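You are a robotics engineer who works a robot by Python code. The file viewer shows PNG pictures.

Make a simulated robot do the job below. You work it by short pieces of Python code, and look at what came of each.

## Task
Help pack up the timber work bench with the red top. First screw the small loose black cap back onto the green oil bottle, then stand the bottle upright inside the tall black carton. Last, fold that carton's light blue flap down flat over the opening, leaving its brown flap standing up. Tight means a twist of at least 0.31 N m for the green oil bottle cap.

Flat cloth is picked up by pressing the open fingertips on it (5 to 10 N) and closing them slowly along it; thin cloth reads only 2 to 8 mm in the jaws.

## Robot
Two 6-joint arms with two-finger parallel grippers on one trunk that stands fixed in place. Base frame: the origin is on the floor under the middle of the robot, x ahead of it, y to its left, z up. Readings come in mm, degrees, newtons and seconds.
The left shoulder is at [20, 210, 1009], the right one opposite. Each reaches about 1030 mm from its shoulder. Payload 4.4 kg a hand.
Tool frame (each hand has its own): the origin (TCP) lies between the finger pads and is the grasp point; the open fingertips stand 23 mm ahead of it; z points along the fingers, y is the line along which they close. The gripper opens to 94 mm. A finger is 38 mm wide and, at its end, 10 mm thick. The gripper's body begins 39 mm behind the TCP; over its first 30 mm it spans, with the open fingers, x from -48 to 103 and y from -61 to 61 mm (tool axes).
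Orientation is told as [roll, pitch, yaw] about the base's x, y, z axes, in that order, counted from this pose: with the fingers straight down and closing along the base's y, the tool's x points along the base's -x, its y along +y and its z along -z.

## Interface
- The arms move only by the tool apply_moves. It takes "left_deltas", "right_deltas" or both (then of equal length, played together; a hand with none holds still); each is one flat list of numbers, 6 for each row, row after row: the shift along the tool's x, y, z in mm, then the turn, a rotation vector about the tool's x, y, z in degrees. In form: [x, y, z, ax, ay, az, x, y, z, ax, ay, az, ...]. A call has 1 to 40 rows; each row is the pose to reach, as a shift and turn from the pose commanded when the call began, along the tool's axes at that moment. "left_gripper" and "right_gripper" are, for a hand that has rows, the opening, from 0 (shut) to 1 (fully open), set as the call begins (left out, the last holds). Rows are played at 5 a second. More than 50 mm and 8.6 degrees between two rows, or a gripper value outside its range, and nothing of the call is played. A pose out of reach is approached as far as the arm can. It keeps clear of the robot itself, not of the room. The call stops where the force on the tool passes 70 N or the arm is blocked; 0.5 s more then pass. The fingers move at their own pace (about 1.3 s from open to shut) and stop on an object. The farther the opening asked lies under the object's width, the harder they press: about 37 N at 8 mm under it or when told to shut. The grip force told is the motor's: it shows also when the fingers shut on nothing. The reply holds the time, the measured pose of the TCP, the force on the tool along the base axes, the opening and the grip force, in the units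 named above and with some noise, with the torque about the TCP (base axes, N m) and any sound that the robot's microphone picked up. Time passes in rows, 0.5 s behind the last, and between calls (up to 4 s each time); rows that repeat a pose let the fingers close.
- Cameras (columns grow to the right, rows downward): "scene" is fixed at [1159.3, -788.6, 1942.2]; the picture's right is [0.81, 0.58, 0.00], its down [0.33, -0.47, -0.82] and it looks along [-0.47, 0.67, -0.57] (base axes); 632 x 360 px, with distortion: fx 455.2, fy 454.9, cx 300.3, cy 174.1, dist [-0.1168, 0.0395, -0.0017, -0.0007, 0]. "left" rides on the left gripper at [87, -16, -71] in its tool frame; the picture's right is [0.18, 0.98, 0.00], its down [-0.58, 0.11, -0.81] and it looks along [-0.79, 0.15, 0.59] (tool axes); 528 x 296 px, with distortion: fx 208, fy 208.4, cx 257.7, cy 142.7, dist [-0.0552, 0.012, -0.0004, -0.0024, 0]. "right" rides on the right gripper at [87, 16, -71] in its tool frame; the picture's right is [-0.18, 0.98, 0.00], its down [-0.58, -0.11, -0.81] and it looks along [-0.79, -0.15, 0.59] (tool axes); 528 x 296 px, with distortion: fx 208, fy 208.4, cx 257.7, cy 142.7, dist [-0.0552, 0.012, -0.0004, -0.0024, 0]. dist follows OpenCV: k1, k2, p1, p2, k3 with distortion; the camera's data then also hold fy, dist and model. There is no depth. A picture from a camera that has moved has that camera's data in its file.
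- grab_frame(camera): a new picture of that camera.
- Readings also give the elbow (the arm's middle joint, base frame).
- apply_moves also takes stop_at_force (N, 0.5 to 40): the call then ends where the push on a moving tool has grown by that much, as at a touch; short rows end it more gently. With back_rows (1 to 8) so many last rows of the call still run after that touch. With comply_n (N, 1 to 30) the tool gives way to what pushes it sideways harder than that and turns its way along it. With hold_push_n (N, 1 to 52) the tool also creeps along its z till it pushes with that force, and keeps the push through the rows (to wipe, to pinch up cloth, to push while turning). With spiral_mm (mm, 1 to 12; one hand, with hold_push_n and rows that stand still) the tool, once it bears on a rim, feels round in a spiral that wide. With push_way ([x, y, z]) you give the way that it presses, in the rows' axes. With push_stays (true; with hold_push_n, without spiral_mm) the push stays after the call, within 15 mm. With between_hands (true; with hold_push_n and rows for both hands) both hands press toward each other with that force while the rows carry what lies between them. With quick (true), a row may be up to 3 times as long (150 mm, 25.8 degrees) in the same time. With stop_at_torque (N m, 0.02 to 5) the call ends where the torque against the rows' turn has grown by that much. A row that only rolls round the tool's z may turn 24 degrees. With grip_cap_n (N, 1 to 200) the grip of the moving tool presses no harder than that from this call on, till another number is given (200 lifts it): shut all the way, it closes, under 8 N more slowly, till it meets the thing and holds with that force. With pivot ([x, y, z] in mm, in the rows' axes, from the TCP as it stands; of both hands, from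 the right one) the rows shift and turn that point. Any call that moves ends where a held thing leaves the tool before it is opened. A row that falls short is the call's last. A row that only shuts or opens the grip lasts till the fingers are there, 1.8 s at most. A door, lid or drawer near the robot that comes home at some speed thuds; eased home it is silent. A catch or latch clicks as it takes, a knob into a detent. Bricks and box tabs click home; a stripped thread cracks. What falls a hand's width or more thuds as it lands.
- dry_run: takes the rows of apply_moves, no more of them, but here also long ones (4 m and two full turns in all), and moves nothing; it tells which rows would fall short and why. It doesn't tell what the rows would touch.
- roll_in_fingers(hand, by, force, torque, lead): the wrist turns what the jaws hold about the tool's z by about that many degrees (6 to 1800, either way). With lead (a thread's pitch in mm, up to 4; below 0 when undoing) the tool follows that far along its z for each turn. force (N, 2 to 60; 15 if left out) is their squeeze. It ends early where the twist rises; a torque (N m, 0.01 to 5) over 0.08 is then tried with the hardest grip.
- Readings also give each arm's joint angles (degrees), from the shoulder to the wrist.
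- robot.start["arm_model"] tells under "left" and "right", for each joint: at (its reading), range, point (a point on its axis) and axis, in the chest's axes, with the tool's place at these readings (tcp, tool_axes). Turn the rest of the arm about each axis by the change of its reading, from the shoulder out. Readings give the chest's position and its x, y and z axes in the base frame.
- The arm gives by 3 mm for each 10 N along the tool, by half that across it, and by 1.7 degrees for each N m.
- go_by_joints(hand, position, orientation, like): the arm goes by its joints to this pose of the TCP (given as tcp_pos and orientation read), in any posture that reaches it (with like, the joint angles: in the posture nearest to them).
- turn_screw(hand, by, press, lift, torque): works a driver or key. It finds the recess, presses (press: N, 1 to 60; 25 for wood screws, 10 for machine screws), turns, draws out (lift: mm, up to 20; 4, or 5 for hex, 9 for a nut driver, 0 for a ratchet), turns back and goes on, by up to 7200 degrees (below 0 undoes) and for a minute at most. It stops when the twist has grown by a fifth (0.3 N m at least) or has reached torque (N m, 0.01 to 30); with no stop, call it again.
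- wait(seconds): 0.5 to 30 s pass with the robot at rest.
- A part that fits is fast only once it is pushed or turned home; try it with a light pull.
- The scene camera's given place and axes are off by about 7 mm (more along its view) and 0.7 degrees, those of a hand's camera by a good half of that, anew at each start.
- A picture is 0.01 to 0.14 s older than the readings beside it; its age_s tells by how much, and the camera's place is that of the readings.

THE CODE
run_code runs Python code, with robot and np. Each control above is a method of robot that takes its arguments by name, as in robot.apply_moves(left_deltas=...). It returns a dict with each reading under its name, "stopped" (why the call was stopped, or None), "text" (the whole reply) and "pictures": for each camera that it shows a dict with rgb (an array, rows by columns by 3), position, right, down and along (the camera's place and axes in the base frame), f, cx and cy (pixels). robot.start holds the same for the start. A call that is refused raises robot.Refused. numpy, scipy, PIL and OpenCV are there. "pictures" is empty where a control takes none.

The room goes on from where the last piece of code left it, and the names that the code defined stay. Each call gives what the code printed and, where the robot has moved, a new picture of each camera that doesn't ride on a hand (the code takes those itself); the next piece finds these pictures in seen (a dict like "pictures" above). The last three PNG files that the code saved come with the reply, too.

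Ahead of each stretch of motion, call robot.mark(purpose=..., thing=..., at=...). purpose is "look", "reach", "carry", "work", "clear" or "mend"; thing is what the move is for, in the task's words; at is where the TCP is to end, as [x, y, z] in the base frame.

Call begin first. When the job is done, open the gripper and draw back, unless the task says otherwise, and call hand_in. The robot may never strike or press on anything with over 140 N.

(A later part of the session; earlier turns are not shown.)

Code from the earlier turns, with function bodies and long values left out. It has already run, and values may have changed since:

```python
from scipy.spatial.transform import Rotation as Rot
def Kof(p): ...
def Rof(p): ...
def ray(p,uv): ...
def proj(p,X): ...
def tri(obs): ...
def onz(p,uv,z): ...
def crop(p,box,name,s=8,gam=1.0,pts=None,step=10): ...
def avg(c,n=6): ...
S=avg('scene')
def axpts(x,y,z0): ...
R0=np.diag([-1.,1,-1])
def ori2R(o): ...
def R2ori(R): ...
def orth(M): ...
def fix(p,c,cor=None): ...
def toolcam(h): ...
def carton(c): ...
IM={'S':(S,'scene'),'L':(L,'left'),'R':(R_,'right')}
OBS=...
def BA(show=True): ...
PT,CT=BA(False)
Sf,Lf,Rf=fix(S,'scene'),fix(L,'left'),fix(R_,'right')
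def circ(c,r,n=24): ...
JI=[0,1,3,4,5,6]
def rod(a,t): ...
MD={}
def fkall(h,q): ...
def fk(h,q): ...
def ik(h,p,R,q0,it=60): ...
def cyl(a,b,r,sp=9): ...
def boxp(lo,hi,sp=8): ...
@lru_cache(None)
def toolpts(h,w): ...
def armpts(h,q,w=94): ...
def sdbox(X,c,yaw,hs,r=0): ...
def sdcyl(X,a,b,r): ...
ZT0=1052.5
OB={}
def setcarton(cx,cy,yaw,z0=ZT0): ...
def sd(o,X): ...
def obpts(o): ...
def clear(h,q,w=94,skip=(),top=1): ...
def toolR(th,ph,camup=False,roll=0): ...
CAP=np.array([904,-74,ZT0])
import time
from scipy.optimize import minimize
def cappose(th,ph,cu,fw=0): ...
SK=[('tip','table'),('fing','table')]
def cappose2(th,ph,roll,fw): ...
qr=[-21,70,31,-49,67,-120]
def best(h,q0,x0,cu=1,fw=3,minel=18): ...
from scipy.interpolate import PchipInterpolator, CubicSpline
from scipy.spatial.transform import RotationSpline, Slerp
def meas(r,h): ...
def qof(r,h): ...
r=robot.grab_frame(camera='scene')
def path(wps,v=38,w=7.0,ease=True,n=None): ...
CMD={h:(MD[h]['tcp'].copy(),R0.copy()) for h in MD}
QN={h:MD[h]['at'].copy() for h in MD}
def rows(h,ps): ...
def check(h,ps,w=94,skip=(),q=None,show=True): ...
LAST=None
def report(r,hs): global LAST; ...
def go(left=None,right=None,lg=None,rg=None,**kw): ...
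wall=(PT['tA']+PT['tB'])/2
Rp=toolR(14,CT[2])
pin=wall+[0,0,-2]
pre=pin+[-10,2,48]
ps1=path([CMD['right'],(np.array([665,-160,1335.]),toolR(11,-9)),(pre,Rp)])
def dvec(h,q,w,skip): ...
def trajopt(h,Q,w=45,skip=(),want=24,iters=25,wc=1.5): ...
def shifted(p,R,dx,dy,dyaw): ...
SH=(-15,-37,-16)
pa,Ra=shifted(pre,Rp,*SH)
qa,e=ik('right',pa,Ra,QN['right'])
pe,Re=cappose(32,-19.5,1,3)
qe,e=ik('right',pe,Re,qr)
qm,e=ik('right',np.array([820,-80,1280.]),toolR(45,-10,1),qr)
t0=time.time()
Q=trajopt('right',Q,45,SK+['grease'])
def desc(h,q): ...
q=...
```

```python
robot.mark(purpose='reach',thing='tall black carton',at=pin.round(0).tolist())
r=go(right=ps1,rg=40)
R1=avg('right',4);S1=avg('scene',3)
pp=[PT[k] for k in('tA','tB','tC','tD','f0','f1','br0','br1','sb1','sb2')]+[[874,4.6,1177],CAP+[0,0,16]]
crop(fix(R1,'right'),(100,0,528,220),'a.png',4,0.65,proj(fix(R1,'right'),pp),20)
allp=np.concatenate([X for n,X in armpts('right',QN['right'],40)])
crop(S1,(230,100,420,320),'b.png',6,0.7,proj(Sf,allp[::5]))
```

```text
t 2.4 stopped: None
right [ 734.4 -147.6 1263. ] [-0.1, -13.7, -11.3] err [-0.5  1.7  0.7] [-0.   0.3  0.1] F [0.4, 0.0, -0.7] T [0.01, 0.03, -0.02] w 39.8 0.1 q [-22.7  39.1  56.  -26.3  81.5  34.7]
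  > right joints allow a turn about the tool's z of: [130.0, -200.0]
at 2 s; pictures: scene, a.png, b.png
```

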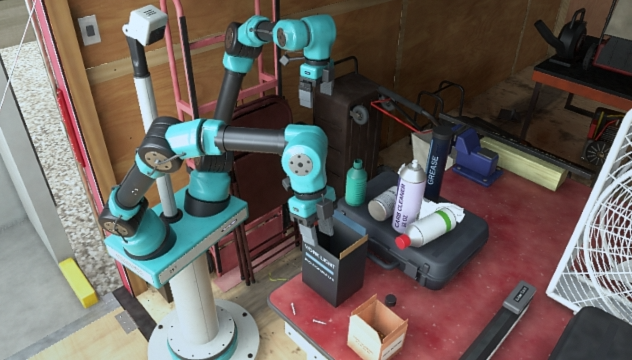

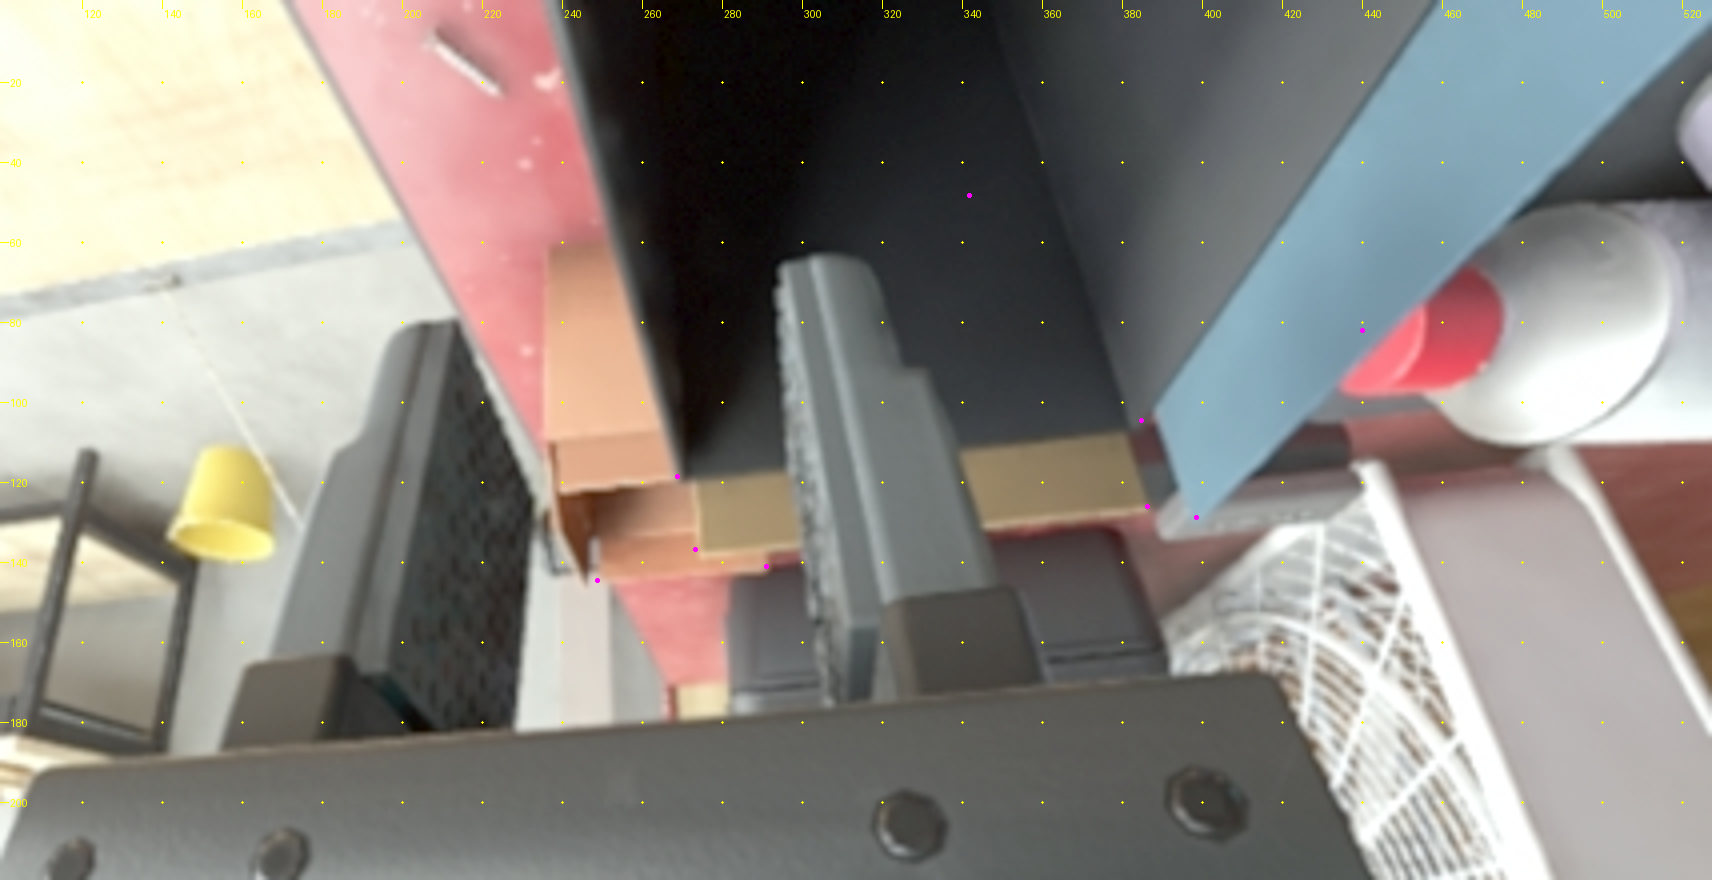

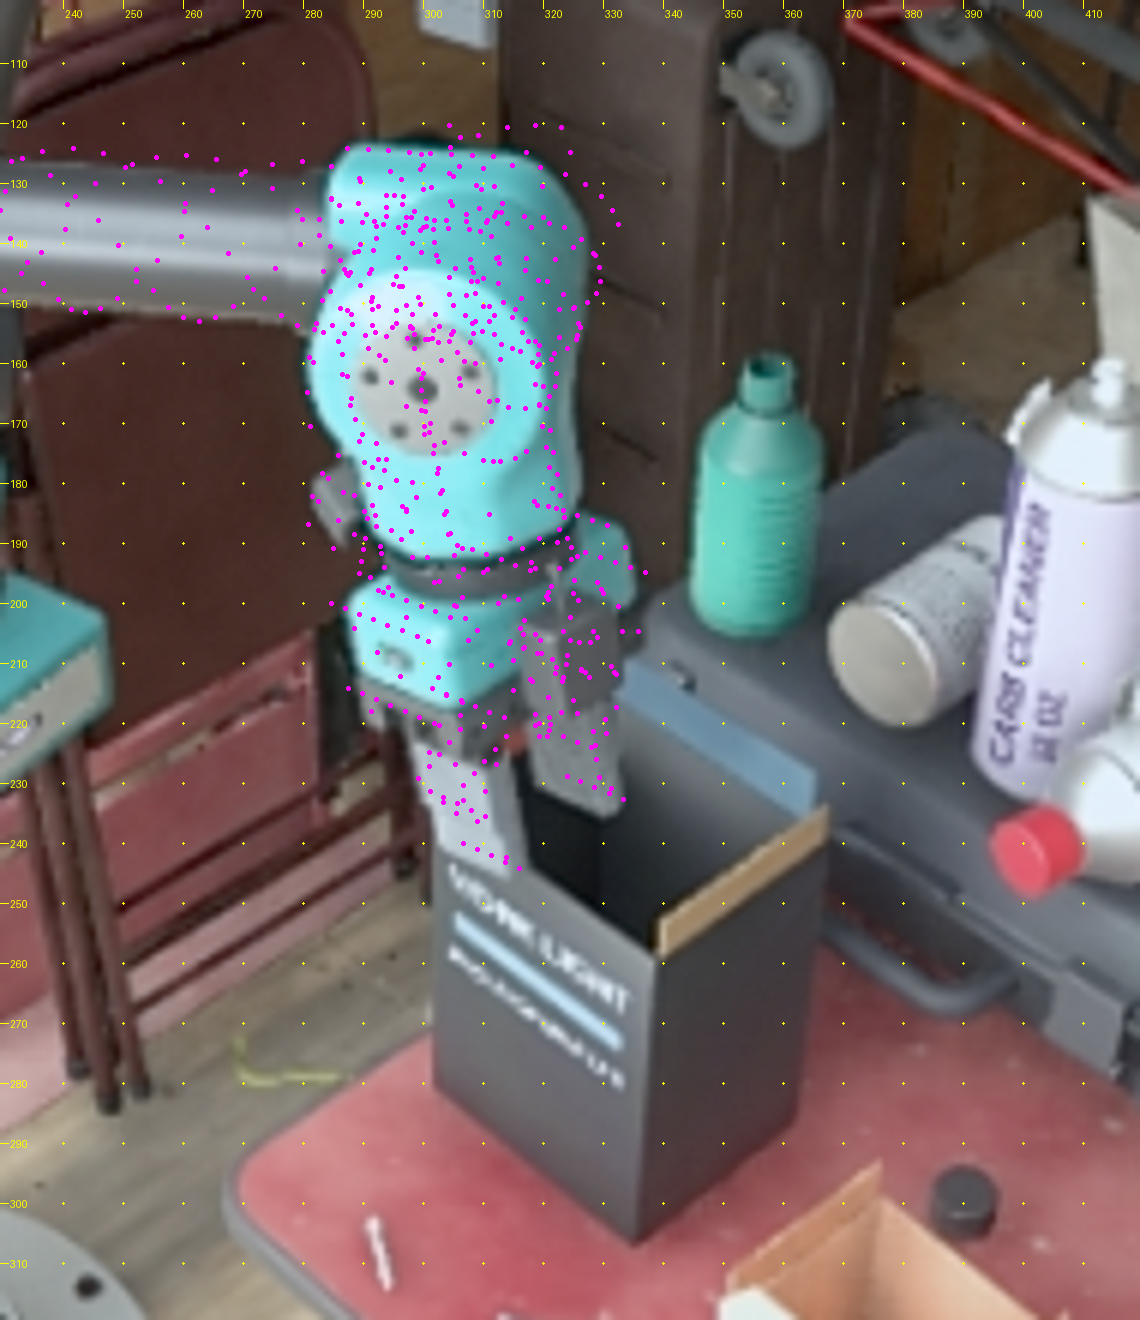

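```python
IM['R1']=(R1,'right')
for k,uv in{'tB':(268.8,119),'br0':(274,137.3),'br1':(385.7,126.7),'f1':(398.5,129.3),'sc2':(207.5,10),'sc2t':(224,22.7),'spot':(236,19.5),'sb1':(291,142),'sb2':(249.5,144.3),'sb0':(236.5,61)}.items(): OBS[k].append(('R1',uv))
OBS['red']=[('S',(399,242.5)),('R1',(440,83))]
PT,CT=BA();Sf=fix(S,'scene')
wall=(PT['tA']+PT['tB'])/2;Rp=toolR(14,CT[2]);pin=wall+Rp[:,1]*1.0+[0,0,-2]
print(pin,CMD['right'][0])
r=go(right=path([CMD['right'],(pin,Rp)],v=25))
r=go(right=[CMD['right']],rg=0,grip_cap_n=15)
```

```text
res f1 L [0.1 1.1]
left 2.5
right 1.6
scene [-3.26 -0.34  1.98  0.27 -0.45  0.04]
left [-3.72 -3.52 -5.66  0.01 -0.34  0.  ]
right [-0.4   0.37 10.95 -0.22 -0.32 -0.09]
carton [ 755.7 -103.3  -11.5  117.6   98.5 1052.5 1216.4] tool [ 18.3  22.4  25.9  38.8  21.3 -47.2]
tA [ 688.3 -139.8 1216.4]
tB [ 803.5 -163.3 1216.4]
tC [ 823.2  -66.7 1216.4]
tD [ 708.   -43.3 1216.4]
bA [ 688.3 -139.8 1052.5]
bB [ 803.5 -163.3 1052.5]
bC [ 823.2  -66.7 1052.5]
bD [ 708.   -43.3 1052.5]
f0 [ 707.9  -44.5 1242.7]
f1 [ 813.9  -64.9 1243.4]
br0 [ 804.8 -160.3 1234.4]
br1 [ 823.6  -70.3 1235.6]
neck [ 683.4  122.  1279.8]
sc1 [ 713.6 -218.3 1057.3]
sc1t [ 734.4 -237.5 1052.9]
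sc2 [ 784.2 -227.2 1056.2]
sc2t [ 809.9 -218.  1054. ]
spot [ 813.2 -202.2 1052. ]
sb0 [ 880.8 -236.4 1051.8]
sb1 [ 987.3 -181.7 1166.1]
sb2 [ 968.5 -254.5 1164.3]
red [ 875.2    4.7 1177.3]
[ 746.11188218 -150.58880921 1214.3576648 ] [ 734.93100262 -149.26484771 1262.31871242]
t 3.7 stopped: None
right [ 744.5 -151.3 1213. ] [-0.1, -13.8, -11.1] err [-1.6 -0.7 -1.4] [-0.1  0.2  0.4] F [-0.6, -1.1, 0.3] T [0.0, 0.01, -0.02] w 39.8 0.0 q [-20.8  39.7  61.8 -26.9  75.   35.9]
  > right joints allow a turn about the tool's z of: [130.0, -200.0]
t 5.8 stopped: None
right [ 744.6 -151.1 1213. ] [-0.1, -13.8, -11.3] err [-1.5 -0.5 -1.4] [-0.1  0.2  0.2] F [-0.5, 0.0, -0.2] T [0.03, 0.0, 0.0] w 2.8 13.8 q [-20.8  39.7  61.8 -26.9  74.9  36.1]
  > right joints allow a turn about the tool's z of: [130.0, -200.0]
at 6 s; pictures: scene
```

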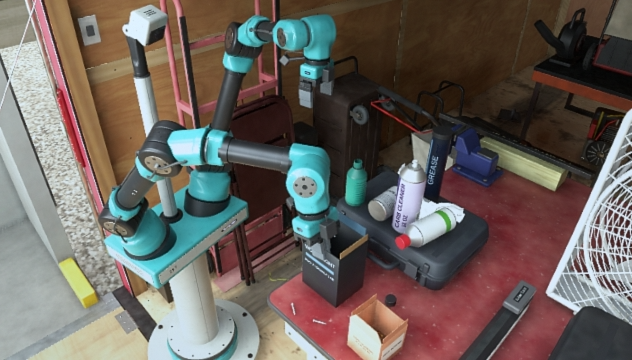

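```python
pb,Rb=shifted(pin,Rp,*SH);pm,Rm=shifted(pin,Rp,*(np.array(SH)/2))
robot.mark(purpose='carry',thing='tall black carton',at=pb.round(0).tolist())
r=go(right=path([CMD['right'],(pm+[0,0,2],Rm),(pb,Rb)],v=8,w=3),stop_at_force=9)
R2=avg('right',3);S2=avg('scene',4)
C2=np.array(CT);C2[:3]+=SH
pp=list(carton(C2).values())
crop(fix(R2,'right'),(100,0,528,220),'a.png',4,0.65,proj(fix(R2,'right'),pp[:4]),20)
crop(S2,(260,190,420,345),'b.png',8,0.7,proj(Sf,pp))
```

```text
t 8.1 stopped: None
right [ 718.3 -183.2 1214.5] [0.3, -14.0, -27.7] err [-0.1 -0.1  0.1] [ 0.3 -0.1 -0.1] F [0.6, -0.1, 2.7] T [0.06, 0.01, -0.03] w 2.8 13.2 q [-19.8  35.   69.8 -30.2  73.8  53.4]
  > right joints allow a turn about the tool's z of: [110.0, -220.0]
at 8 s; pictures: scene, a.png, b.png
```

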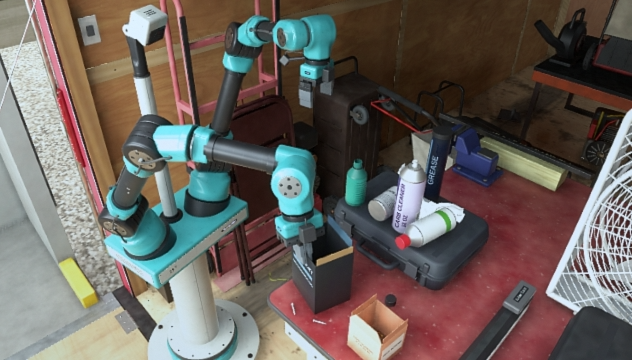

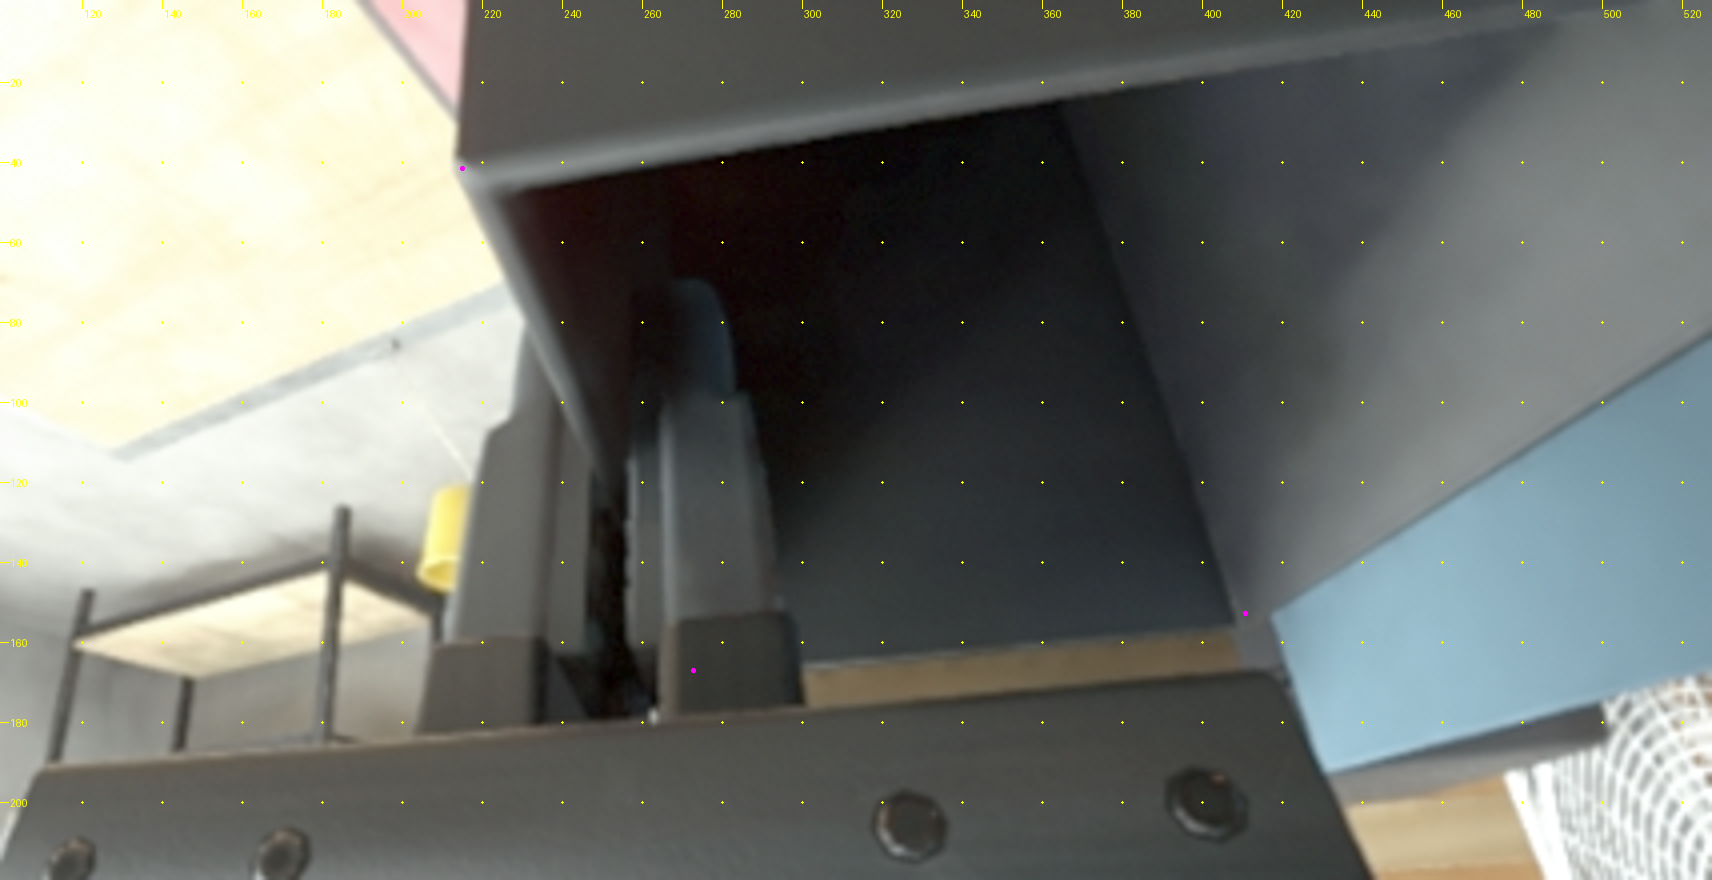

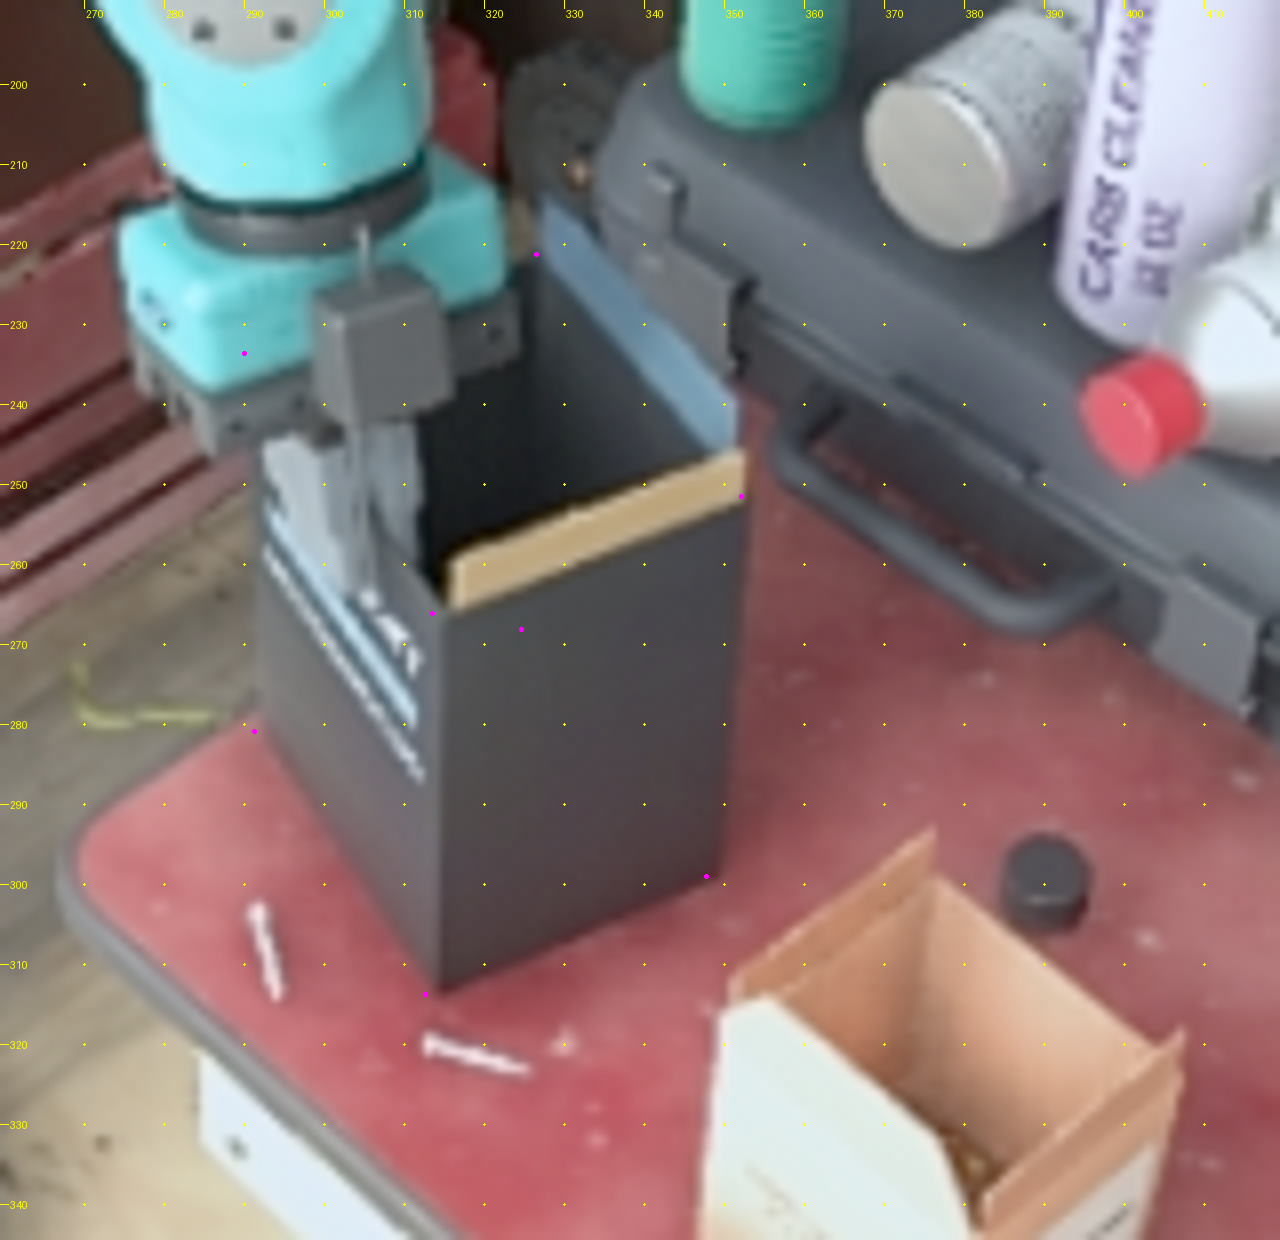

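```python
C2[:2]+=[2.5,2.5];setcarton(*C2[:3])
CAP=np.r_[onz(Sf,(390.3,298),ZT0+16)[:2],ZT0];print(CAP)
OB['red']=('c',[875.2,4.7,1177],[889,44,1177],16)
pa,Ra=shifted(pin+[-8,2,38],Rp,*SH);qa,e=ik('right',pa,Ra,QN['right'])
pe,Re=cappose(32,-20,1,3);qe,e=ik('right',pe,Re,qr)
Q[0]=qa;Q[-1]=qe;Q=trajopt('right',Q,45,SK+['grease'])
for q in Q: print(desc('right',q),q.round(0),clear('right',q,45,SK,3))
ps=[CMD['right']]+path([CMD['right']]+[fk('right',q) for q in Q[:13]],v=30,w=8.2)
print(len(ps));q=QN['right'];m=[]
for p,R in ps:
    q,e=ik('right',p,R,q);m.append(clear('right',q,45,SK)[0])
print(m)
d=robot.dry_run(right_deltas=rows('right',ps+[fk('right',q) for q in Q[13:]]))['text'];print(d)
if min(m)>14 and 'every row is in reach' in d:
    robot.mark(purpose='reach',thing='small loose black cap',at=pe.round(0).tolist())
    r=go(right=ps,rg=45)
    R3=avg('right',4);S3=avg('scene',4)
    pp=list(carton(C2).values())
    op=np.concatenate([obpts(OB[k]) for k in('red','handle')]+[pp,circ(CAP+[0,0,16],13.5)])
    crop(R3,(0,0,528,220),'a.png',3,0.65,proj(fix(R3,'right'),op),20)
    crop(S3,(260,120,460,345),'b.png',6,0.7,proj(Sf,pp))
```

```text
[ 905.2  -73.7 1052.5]
(array([ 711., -179., 1252.]), 14, -28) [-21.  35.  65. -30.  79.  52.] [(8.9, 'tip', 'carton'), (31.3, 'fing', 'carton'), (43.8, 'tip', 'brown')]
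(array([ 733., -171., 1268.]), 21, -21) [-22.  35.  64. -34.  75.  42.] [(22.4, 'tip', 'carton'), (29.7, 'tip', 'brown'), (43.7, 'fing', 'carton')]
(array([ 753., -164., 1281.]), 27, -20) [-23.  37.  62. -38.  70.  31.] [(31.3, 'tip', 'carton'), (33.1, 'tip', 'brown'), (34.2, 'tip', 'blue')]
(array([ 772., -157., 1290.]), 33, -20) [-23.  38.  61. -43.  67.  21.] [(29.4, 'tip', 'blue'), (35.3, 'tip', 'brown'), (37.2, 'tip', 'carton')]
(array([ 790., -150., 1298.]), 38, -20) [-23.  39.  60. -47.  64.  10.] [(26.3, 'tip', 'blue'), (33.6, 'tip', 'brown'), (39.8, 'fing', 'blue')]
(array([ 808., -143., 1303.]), 42, -21) [-24.  41.  59. -52.  61.  -1.] [(23.9, 'tip', 'blue'), (27.7, 'tip', 'brown'), (37.4, 'fing', 'blue')]
(array([ 824., -136., 1305.]), 47, -21) [-24.  43.  57. -56.  59. -12.] [(25.0, 'tip', 'blue'), (27.5, 'tip', 'brown'), (35.1, 'fing', 'blue')]
(array([ 840., -129., 1305.]), 50, -22) [-24.  45.  55. -60.  58. -22.] [(32.8, 'tip', 'blue'), (33.6, 'fing', 'blue'), (34.2, 'tip', 'brown')]
(array([ 855., -122., 1303.]), 53, -23) [-23.  47.  53. -64.  56. -33.] [(36.2, 'fing', 'blue'), (40.2, 'tip', 'blue'), (41.5, 'fing', 'brown')]
(array([ 869., -115., 1298.]), 56, -23) [-23.  50.  50. -66.  56. -44.] [(37.8, 'body', 'blue'), (41.2, 'fing', 'blue'), (44.8, 'fing', 'brown')]
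(array([ 882., -108., 1290.]), 57, -23) [-23.  52.  47. -68.  55. -54.] [(32.6, 'body', 'blue'), (41.6, 'body', 'brown'), (43.8, 'fing', 'blue')]
(array([ 894., -102., 1279.]), 58, -23) [-23.  55.  44. -69.  55. -65.] [(29.9, 'body', 'blue'), (36.0, 'body', 'brown'), (44.3, 'fing', 'blue')]
(array([ 904.,  -96., 1262.]), 58, -23) [-23.  57.  41. -68.  55. -76.] [(28.5, 'body', 'blue'), (33.2, 'body', 'brown'), (41.9, 'body', 'carton')]
(array([ 912.,  -92., 1241.]), 56, -23) [-22.  60.  39. -66.  55. -87.] [(25.6, 'body', 'blue'), (29.9, 'body', 'brown'), (35.9, 'body', 'carton')]
(array([ 916.,  -89., 1213.]), 53, -24) [-22.  62.  37. -63.  56. -98.] [(22.8, 'body', 'blue'), (26.0, 'body', 'brown'), (29.6, 'body', 'carton')]
(array([ 916.,  -87., 1177.]), 48, -24) [ -21.   64.   36.  -58.   58. -109.] [(22.1, 'body', 'red'), (22.3, 'body', 'blue'), (23.1, 'body', 'brown')]
(array([ 911.,  -85., 1132.]), 40, -24) [ -21.   65.   36.  -52.   61. -121.] [(14.5, 'body', 'red'), (20.5, 'fore', 'blue'), (20.7, 'body', 'carton')]
(array([ 906.,  -74., 1084.]), 32, -20) [ -20.   68.   32.  -42.   64. -132.] [(11.3, 'w0', 'carb'), (11.5, 'w1', 'blue'), (13.5, 'body', 'red')]
24
[-29.1, -21.1, -1.4, 15.4, 21.8, 27.5, 32.0, 30.6, 28.5, 26.9, 25.3, 24.2, 23.8, 25.1, 29.1, 33.9, 35.4, 38.6, 37.4, 33.9, 30.8, 29.9, 29.2, 28.5]
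right hand would fall short: row 28 (row 28: the arm is stretched; short by 43.0 mm and 335.0 degrees; another posture of the arm reaches the last pose)
at 8 s; pictures: scene
```

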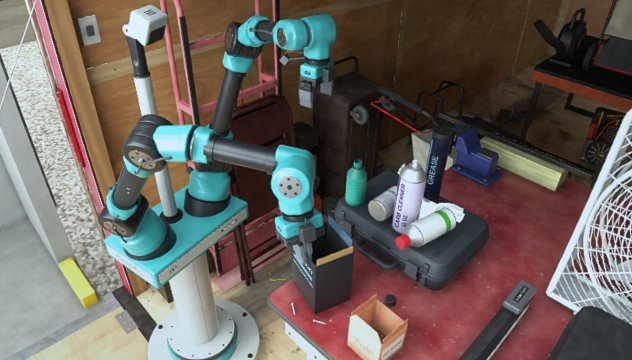

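```python
def rows(h,ps):
    p0,Rc=CMD[h];o=[];pv=np.zeros(3)
    for p,R in ps:
        v=np.degrees(Rot.from_matrix(Rc.T@R).as_rotvec());n=np.linalg.norm(v)
        if n>1e-3: v=min([v/n*(n+360*k) for k in(-1,0,1)],key=lambda a:np.linalg.norm(a-pv))
        pv=v;o+=list(Rc.T@(p-p0))+list(v)
    return [round(float(x),3) for x in o]
d=robot.dry_run(right_deltas=rows('right',ps+[fk('right',q) for q in Q[13:]]))['text'];print(d)
if min(m[3:])>14 and 'every row is in reach' in d:
    robot.mark(purpose='reach',thing='small loose black cap',at=pe.round(0).tolist())
    r=go(right=ps,rg=45)
    R3=avg('right',4);S3=avg('scene',4)
    pp=list(carton(C2).values())
    op=np.concatenate([obpts(OB[k]) for k in('red','handle')]+[pp,circ(CAP+[0,0,16],13.5)])
    crop(R3,(0,0,528,220),'a.png',3,0.65,proj(fix(R3,'right'),op),20)
    crop(S3,(260,120,460,345),'b.png',6,0.7,proj(Sf,pp))
```

```text
every row is in reach
t 13.8 stopped: None
right [ 904.7  -95.6 1261.7] [-45.3, 40.6, 99.5] err [ 0.4  0.6 -0.8] [-0.  -0.1  0.1] F [-0.3, 0.5, 0.3] T [-0.01, 0.02, -0.01] w 44.7 0.0 q [-22.6  57.5  40.9 -68.   54.7 -76.2]
  > right joints allow a turn about the tool's z of: [250.0, -90.0]
at 14 s; pictures: scene, a.png, b.png
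```

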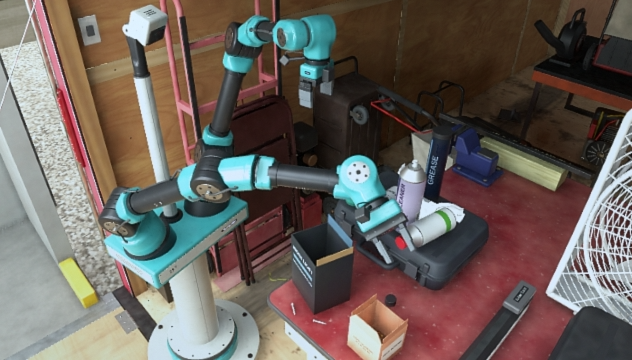

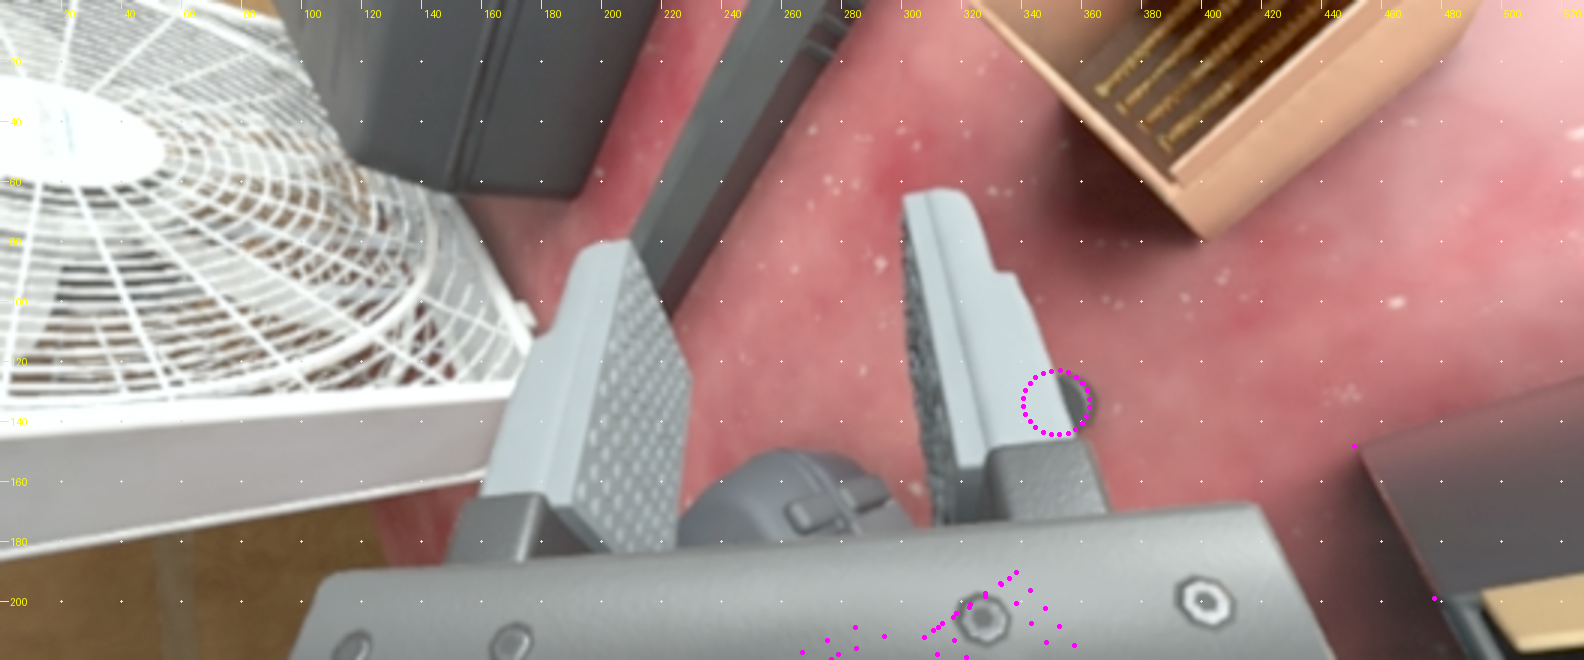

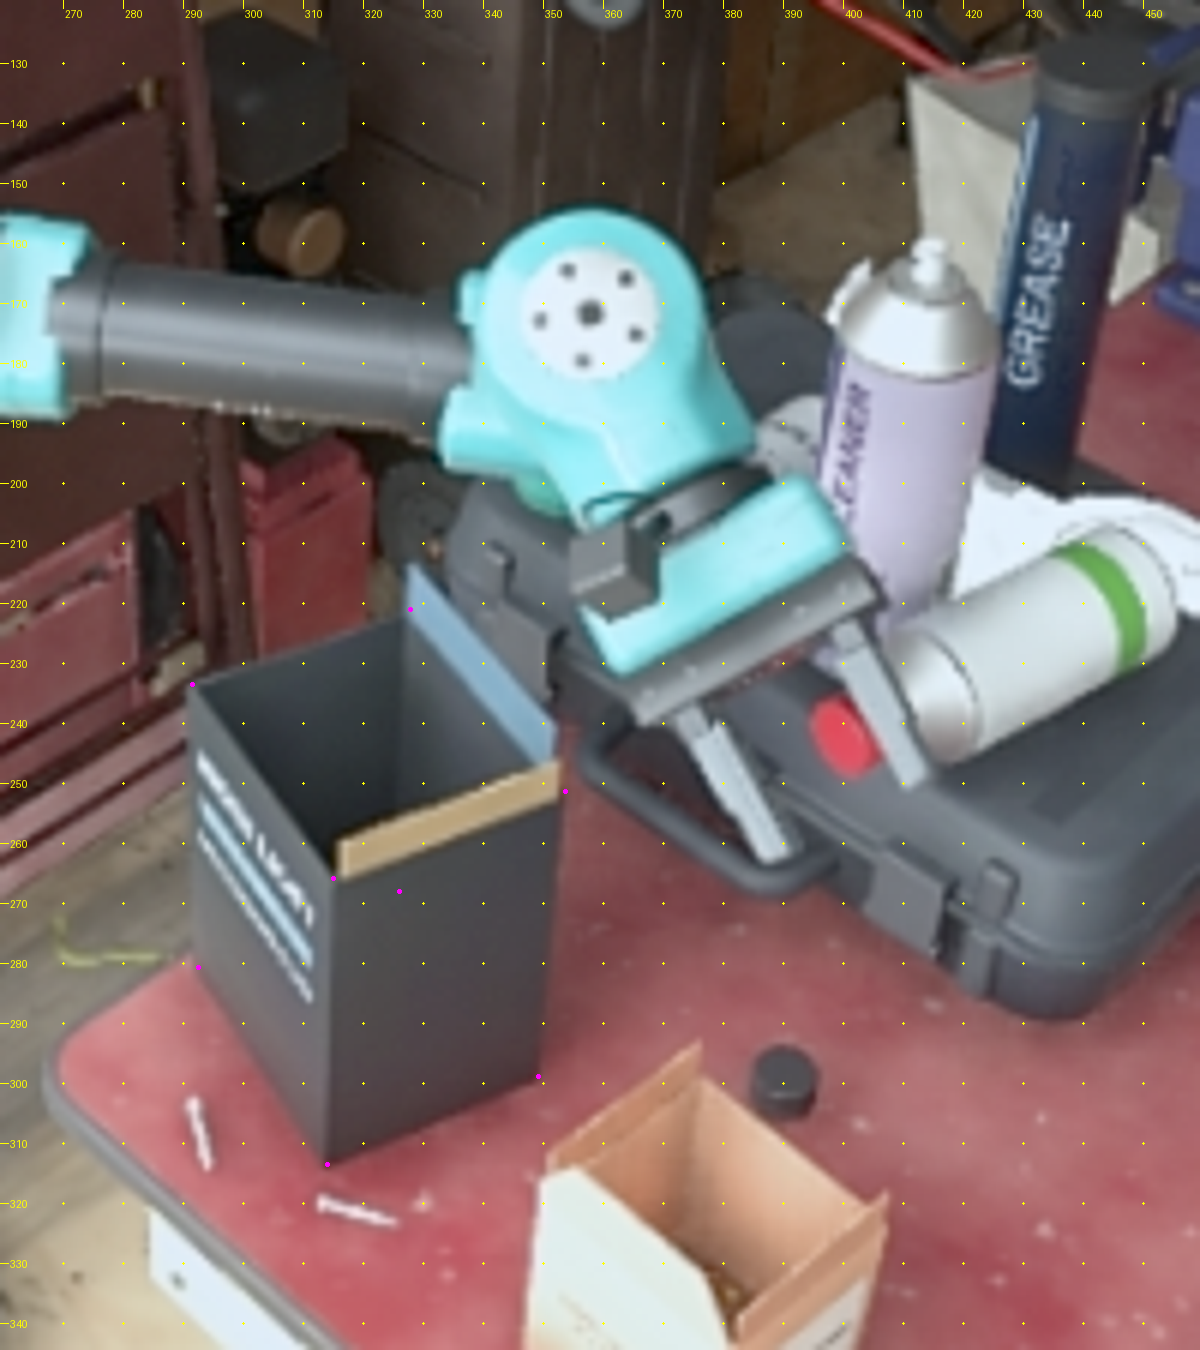

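```python
L3=avg('left',4);Lf=fix(L3,'left')
ap=np.concatenate([X for n,X in armpts('right',QN['right'],45)[4:]])
cb=np.array(circ([844,105,1150],33)+circ([844,105,1200],33)+circ([844,105,1250],33)+circ([844,105,1308],33))
crop(L3,(0,40,240,260),'a.png',6,0.65,proj(Lf,np.r_[ap[::4],cb]))
crop(R1,(420,0,528,130),'b.png',8,0.65,proj(fix(R1,'right'),np.r_[cb,obpts(OB['red'])]))
crop(S2,(360,150,440,260),'c.png',10,0.8,proj(Sf,np.r_[cb,obpts(OB['red'])]))
```

```text
at 14 s; pictures: a.png, b.png, c.png
```

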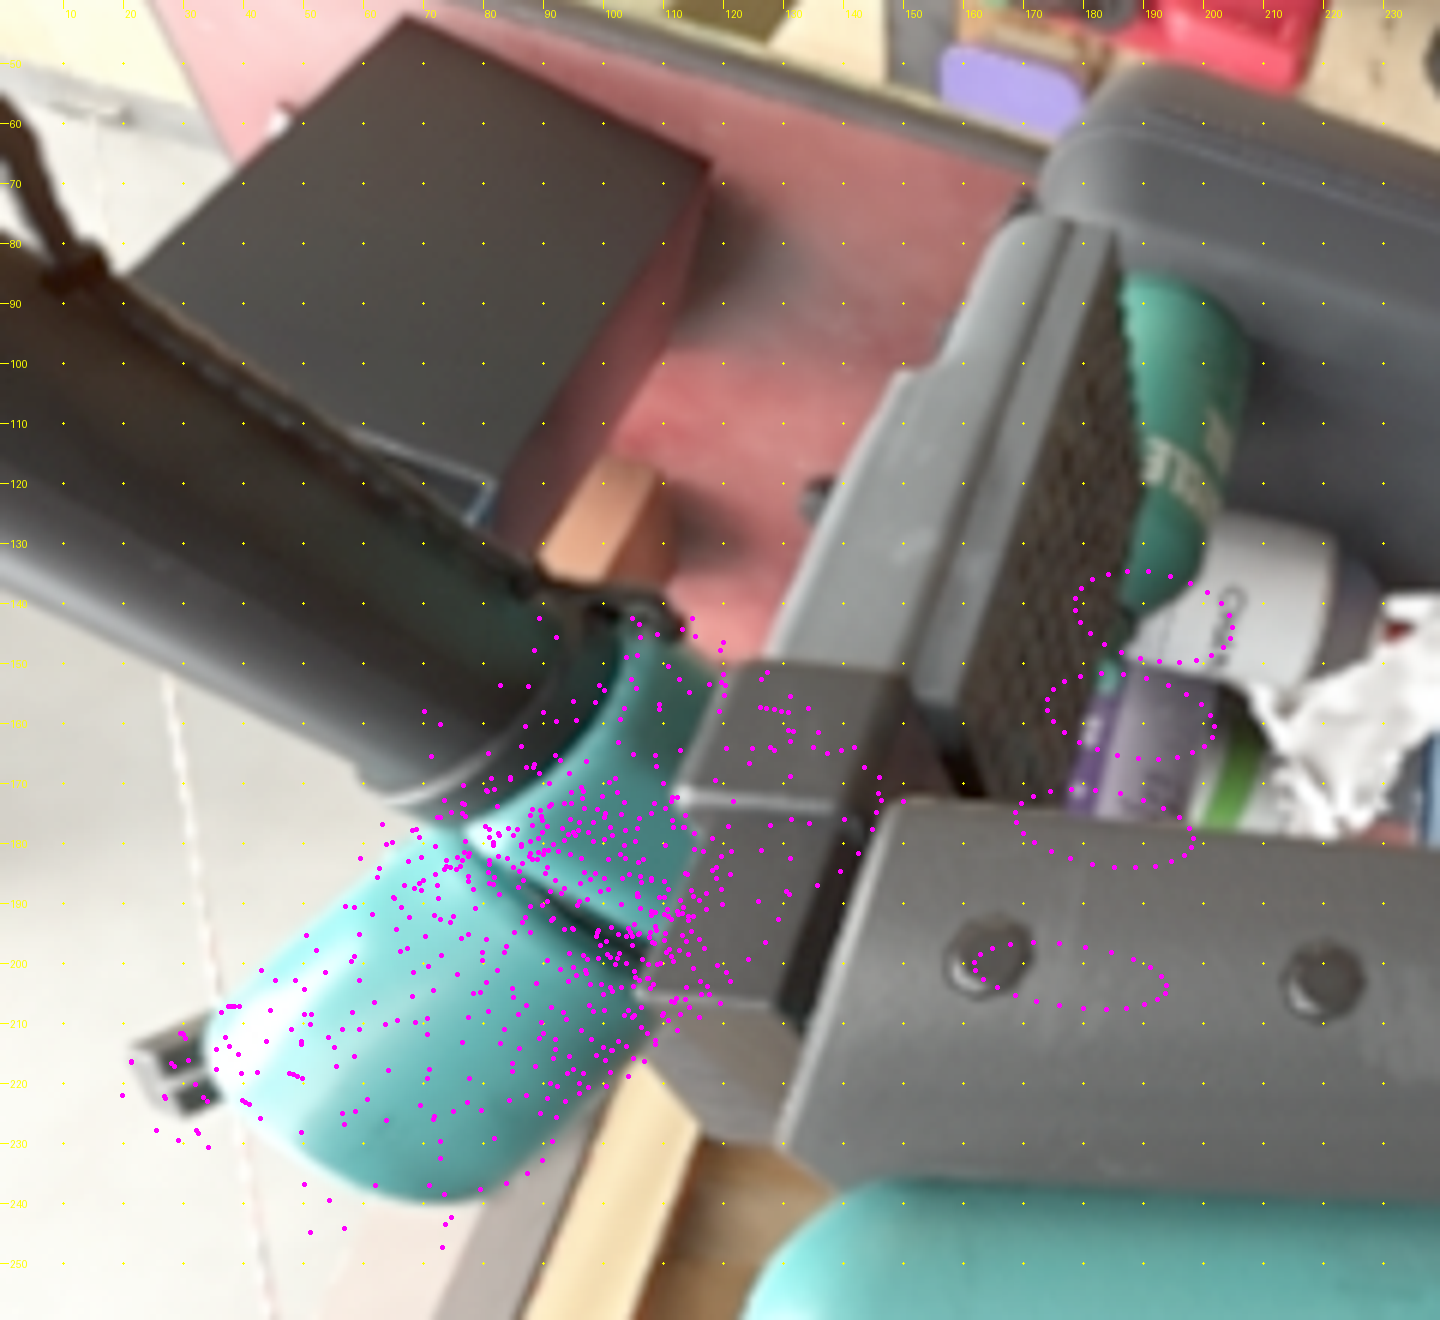

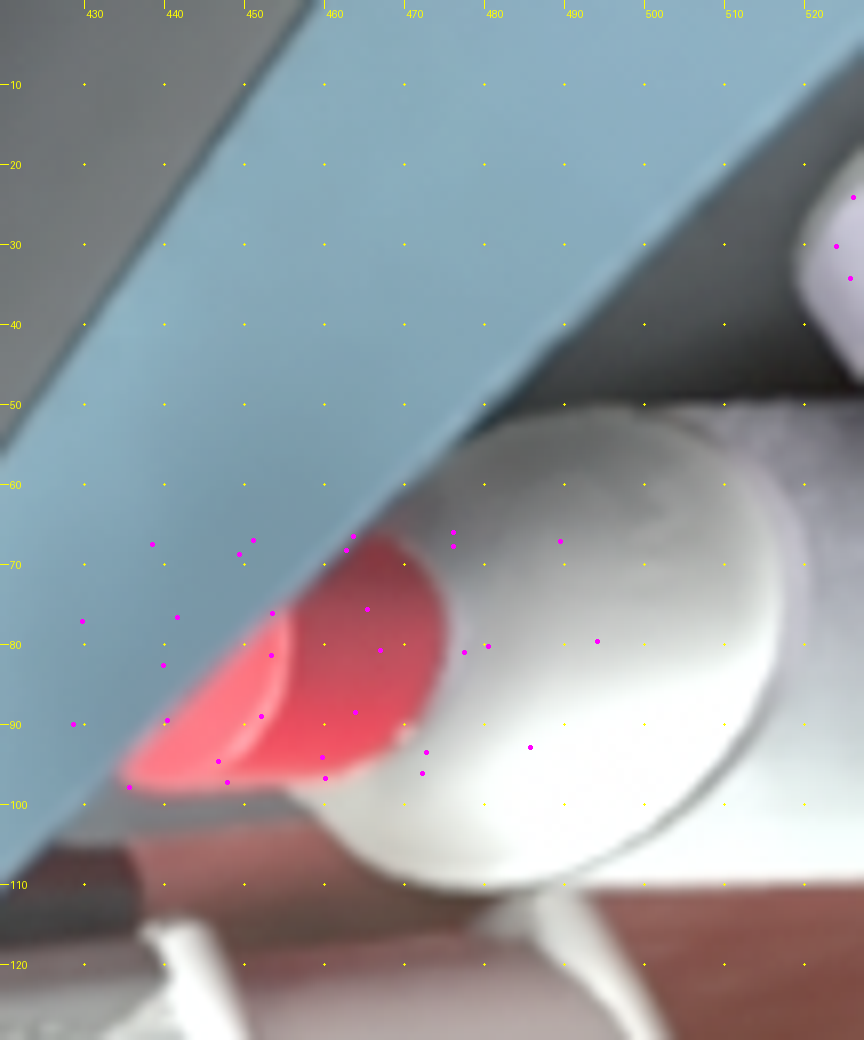

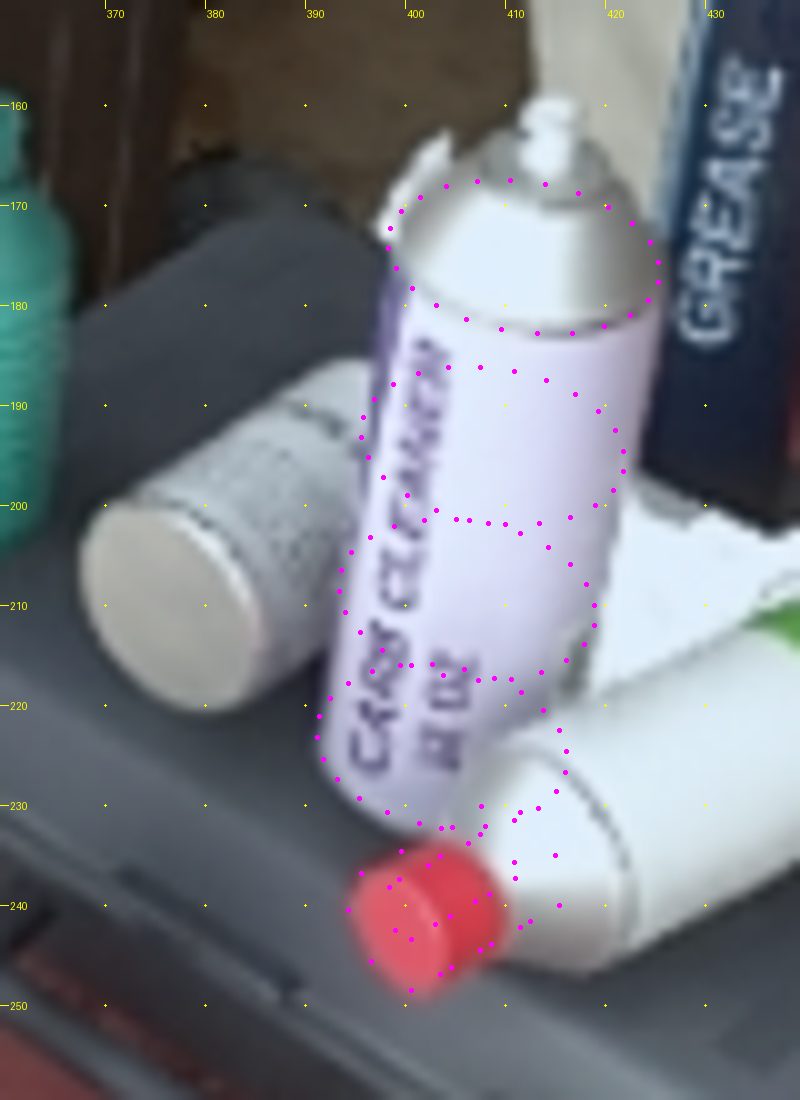

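```python
OB['carb']=('c',[844.5,103,1150],[844.5,103,1352],33.5)
C2[:2]+=[-.7,-.7];setcarton(*C2[:3]);CAP=np.array([904.8,-74.8,ZT0])
b=best('right',qr,[33,-20],fw=4);print(b)
TH,PH=b[1]
pe,Re=cappose(TH,PH,1,4);qe,e=ik('right',pe,Re,qr)
pg,Rg=pe+[0,-3,30],toolR(TH+4,PH-1,1);qg,e=ik('right',pg,Rg,qe);print(qg,e,clear('right',qg,45,SK,4))
Qd=np.array([QN['right']]+list(Q[13:17])+[qg]);Qd=np.array([np.interp(np.linspace(0,5,10),range(6),Qd[:,j]) for j in range(6)]).T
Qd=trajopt('right',Qd,45,SK+['grease'],wc=2)
ps=path([CMD['right']]+[fk('right',q) for q in Qd[1:-1]]+[(pg,Rg)],v=20,w=7.5)
q=check('right',ps,45,SK);check('right',path([(pg,Rg),(pe,Re)],v=10),45,SK,q)
print(robot.dry_run(right_deltas=rows('right',ps+[(pe,Re)]))['text'])
```

```text
([(13.0, 'w0', 'carb'), (13.0, 'w0', 'case'), (13.1, 'w1', 'blue'), (13.7, 'body', 'red'), (17.1, 'body', 'handle'), (18.6, 'w1', 'carton')], array([ 32.4, -21.1]), array([ -20.,   67.,   34.,  -43.,   63., -129.]))
[ -20.65034292   65.16917471   36.82793769  -47.53651804   61.52260197
 -126.04223368] 0.016158036481250315 [(13.8, 'body', 'red'), (16.4, 'w1', 'blue'), (20.6, 'w0', 'carb'), (21.8, 'body', 'carton')]
[ 907.  -96. 1260.] [-22.  58.  40. -68.  55. -78.] 0.0 [(30.0, 'body', 'blue'), (34.1, 'body', 'brown')]
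[ 912.  -96. 1254.] [-22.  59.  38. -68.  55. -84.] 0.0 [(29.3, 'body', 'blue'), (33.4, 'body', 'brown')]
[ 919.  -96. 1241.] [-22.  61.  36. -67.  55. -92.] 0.0 [(27.2, 'body', 'blue'), (31.5, 'body', 'brown')]
[ 923.  -94. 1224.] [ -22.   63.   34.  -65.   56. -100.] 0.0 [(25.0, 'body', 'blue'), (28.2, 'fore', 'blue')]
[ 922.  -92. 1205.] [ -21.   64.   33.  -63.   58. -106.] 0.0 [(23.6, 'body', 'blue'), (25.3, 'fore', 'blue')]
[ 919.  -91. 1186.] [ -21.   65.   33.  -60.   59. -111.] 0.0 [(23.1, 'body', 'blue'), (24.2, 'body', 'carton')]
[ 915.  -90. 1168.] [ -21.   64.   35.  -57.   60. -115.] 0.0 [(17.8, 'body', 'red'), (21.4, 'body', 'carton')]
[ 910.  -88. 1149.] [ -21.   64.   36.  -55.   61. -119.] 0.0 [(16.4, 'body', 'red'), (20.1, 'body', 'carton')]
[ 907.  -84. 1131.] [ -21.   64.   37.  -51.   61. -122.] 0.0 [(16.0, 'body', 'red'), (19.6, 'body', 'carton')]
[ 905.  -80. 1119.] [ -21.   65.   37.  -49.   61. -125.] 0.0 [(14.5, 'body', 'red'), (18.4, 'w1', 'blue')]
[ 905.  -78. 1114.] [ -21.   65.   37.  -48.   62. -126.] 0.0 [(13.8, 'body', 'red'), (16.4, 'w1', 'blue')]
[ 905.  -77. 1111.] [ -21.   65.   37.  -47.   62. -126.] 0.0 [(13.7, 'body', 'red'), (15.6, 'w1', 'blue')]
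[ 905.  -77. 1106.] [ -20.   66.   36.  -47.   62. -127.] 0.0 [(13.5, 'body', 'red'), (14.5, 'w1', 'blue')]
[ 905.  -76. 1099.] [ -20.   66.   36.  -45.   62. -128.] 0.0 [(12.9, 'w1', 'blue'), (13.3, 'body', 'red')]
[ 905.  -75. 1091.] [ -20.   67.   35.  -44.   63. -128.] 0.0 [(13.1, 'body', 'red'), (13.1, 'w1', 'blue')]
[ 905.  -75. 1086.] [ -20.   67.   35.  -44.   63. -129.] 0.0 [(13.0, 'w1', 'blue'), (13.3, 'body', 'red')]
[ 905.  -75. 1084.] [ -20.   67.   34.  -43.   63. -129.] 0.0 [(13.0, 'w0', 'carb'), (13.0, 'w0', 'case')]
every row is in reach
at 14 s; pictures: scene
```

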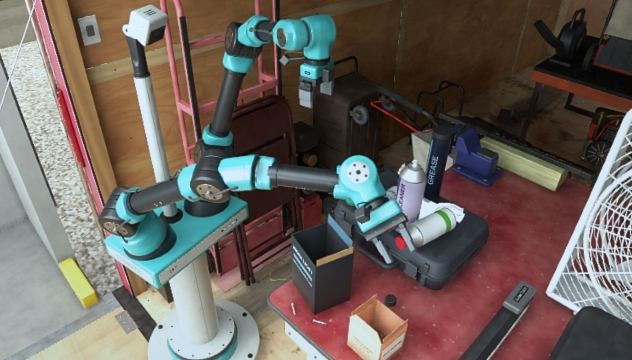

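```python
r=go(right=ps)
R4=avg('right',4);S4=avg('scene',3);L4=avg('left',3)
op=np.array(circ(CAP+[0,0,16],13.5)+circ(CAP,13.5))
crop(R4,(160,30,400,190),'a.png',6,0.65,proj(fix(R4,'right'),op))
crop(S4,(260,150,460,345),'b.png',6,0.7)
crop(L4,(0,40,240,220),'c.png',5,0.65)
```

```text
t 16.3 stopped: None
right [ 907.4  -76.3 1113.8] [-0.1, 36.4, 158.2] err [2.9 1.4 0.2] [ 0.1 -0.   0.4] F [-0.7, 0.0, 0.0] T [-0.02, 0.0, 0.01] w 44.7 0.1 q [ -20.6   65.9   35.   -47.    62.1 -127.1]
  > right joints allow a turn about the tool's z of: [300.0, -40.0]
at 16 s; pictures: scene, a.png, b.png, c.png
```

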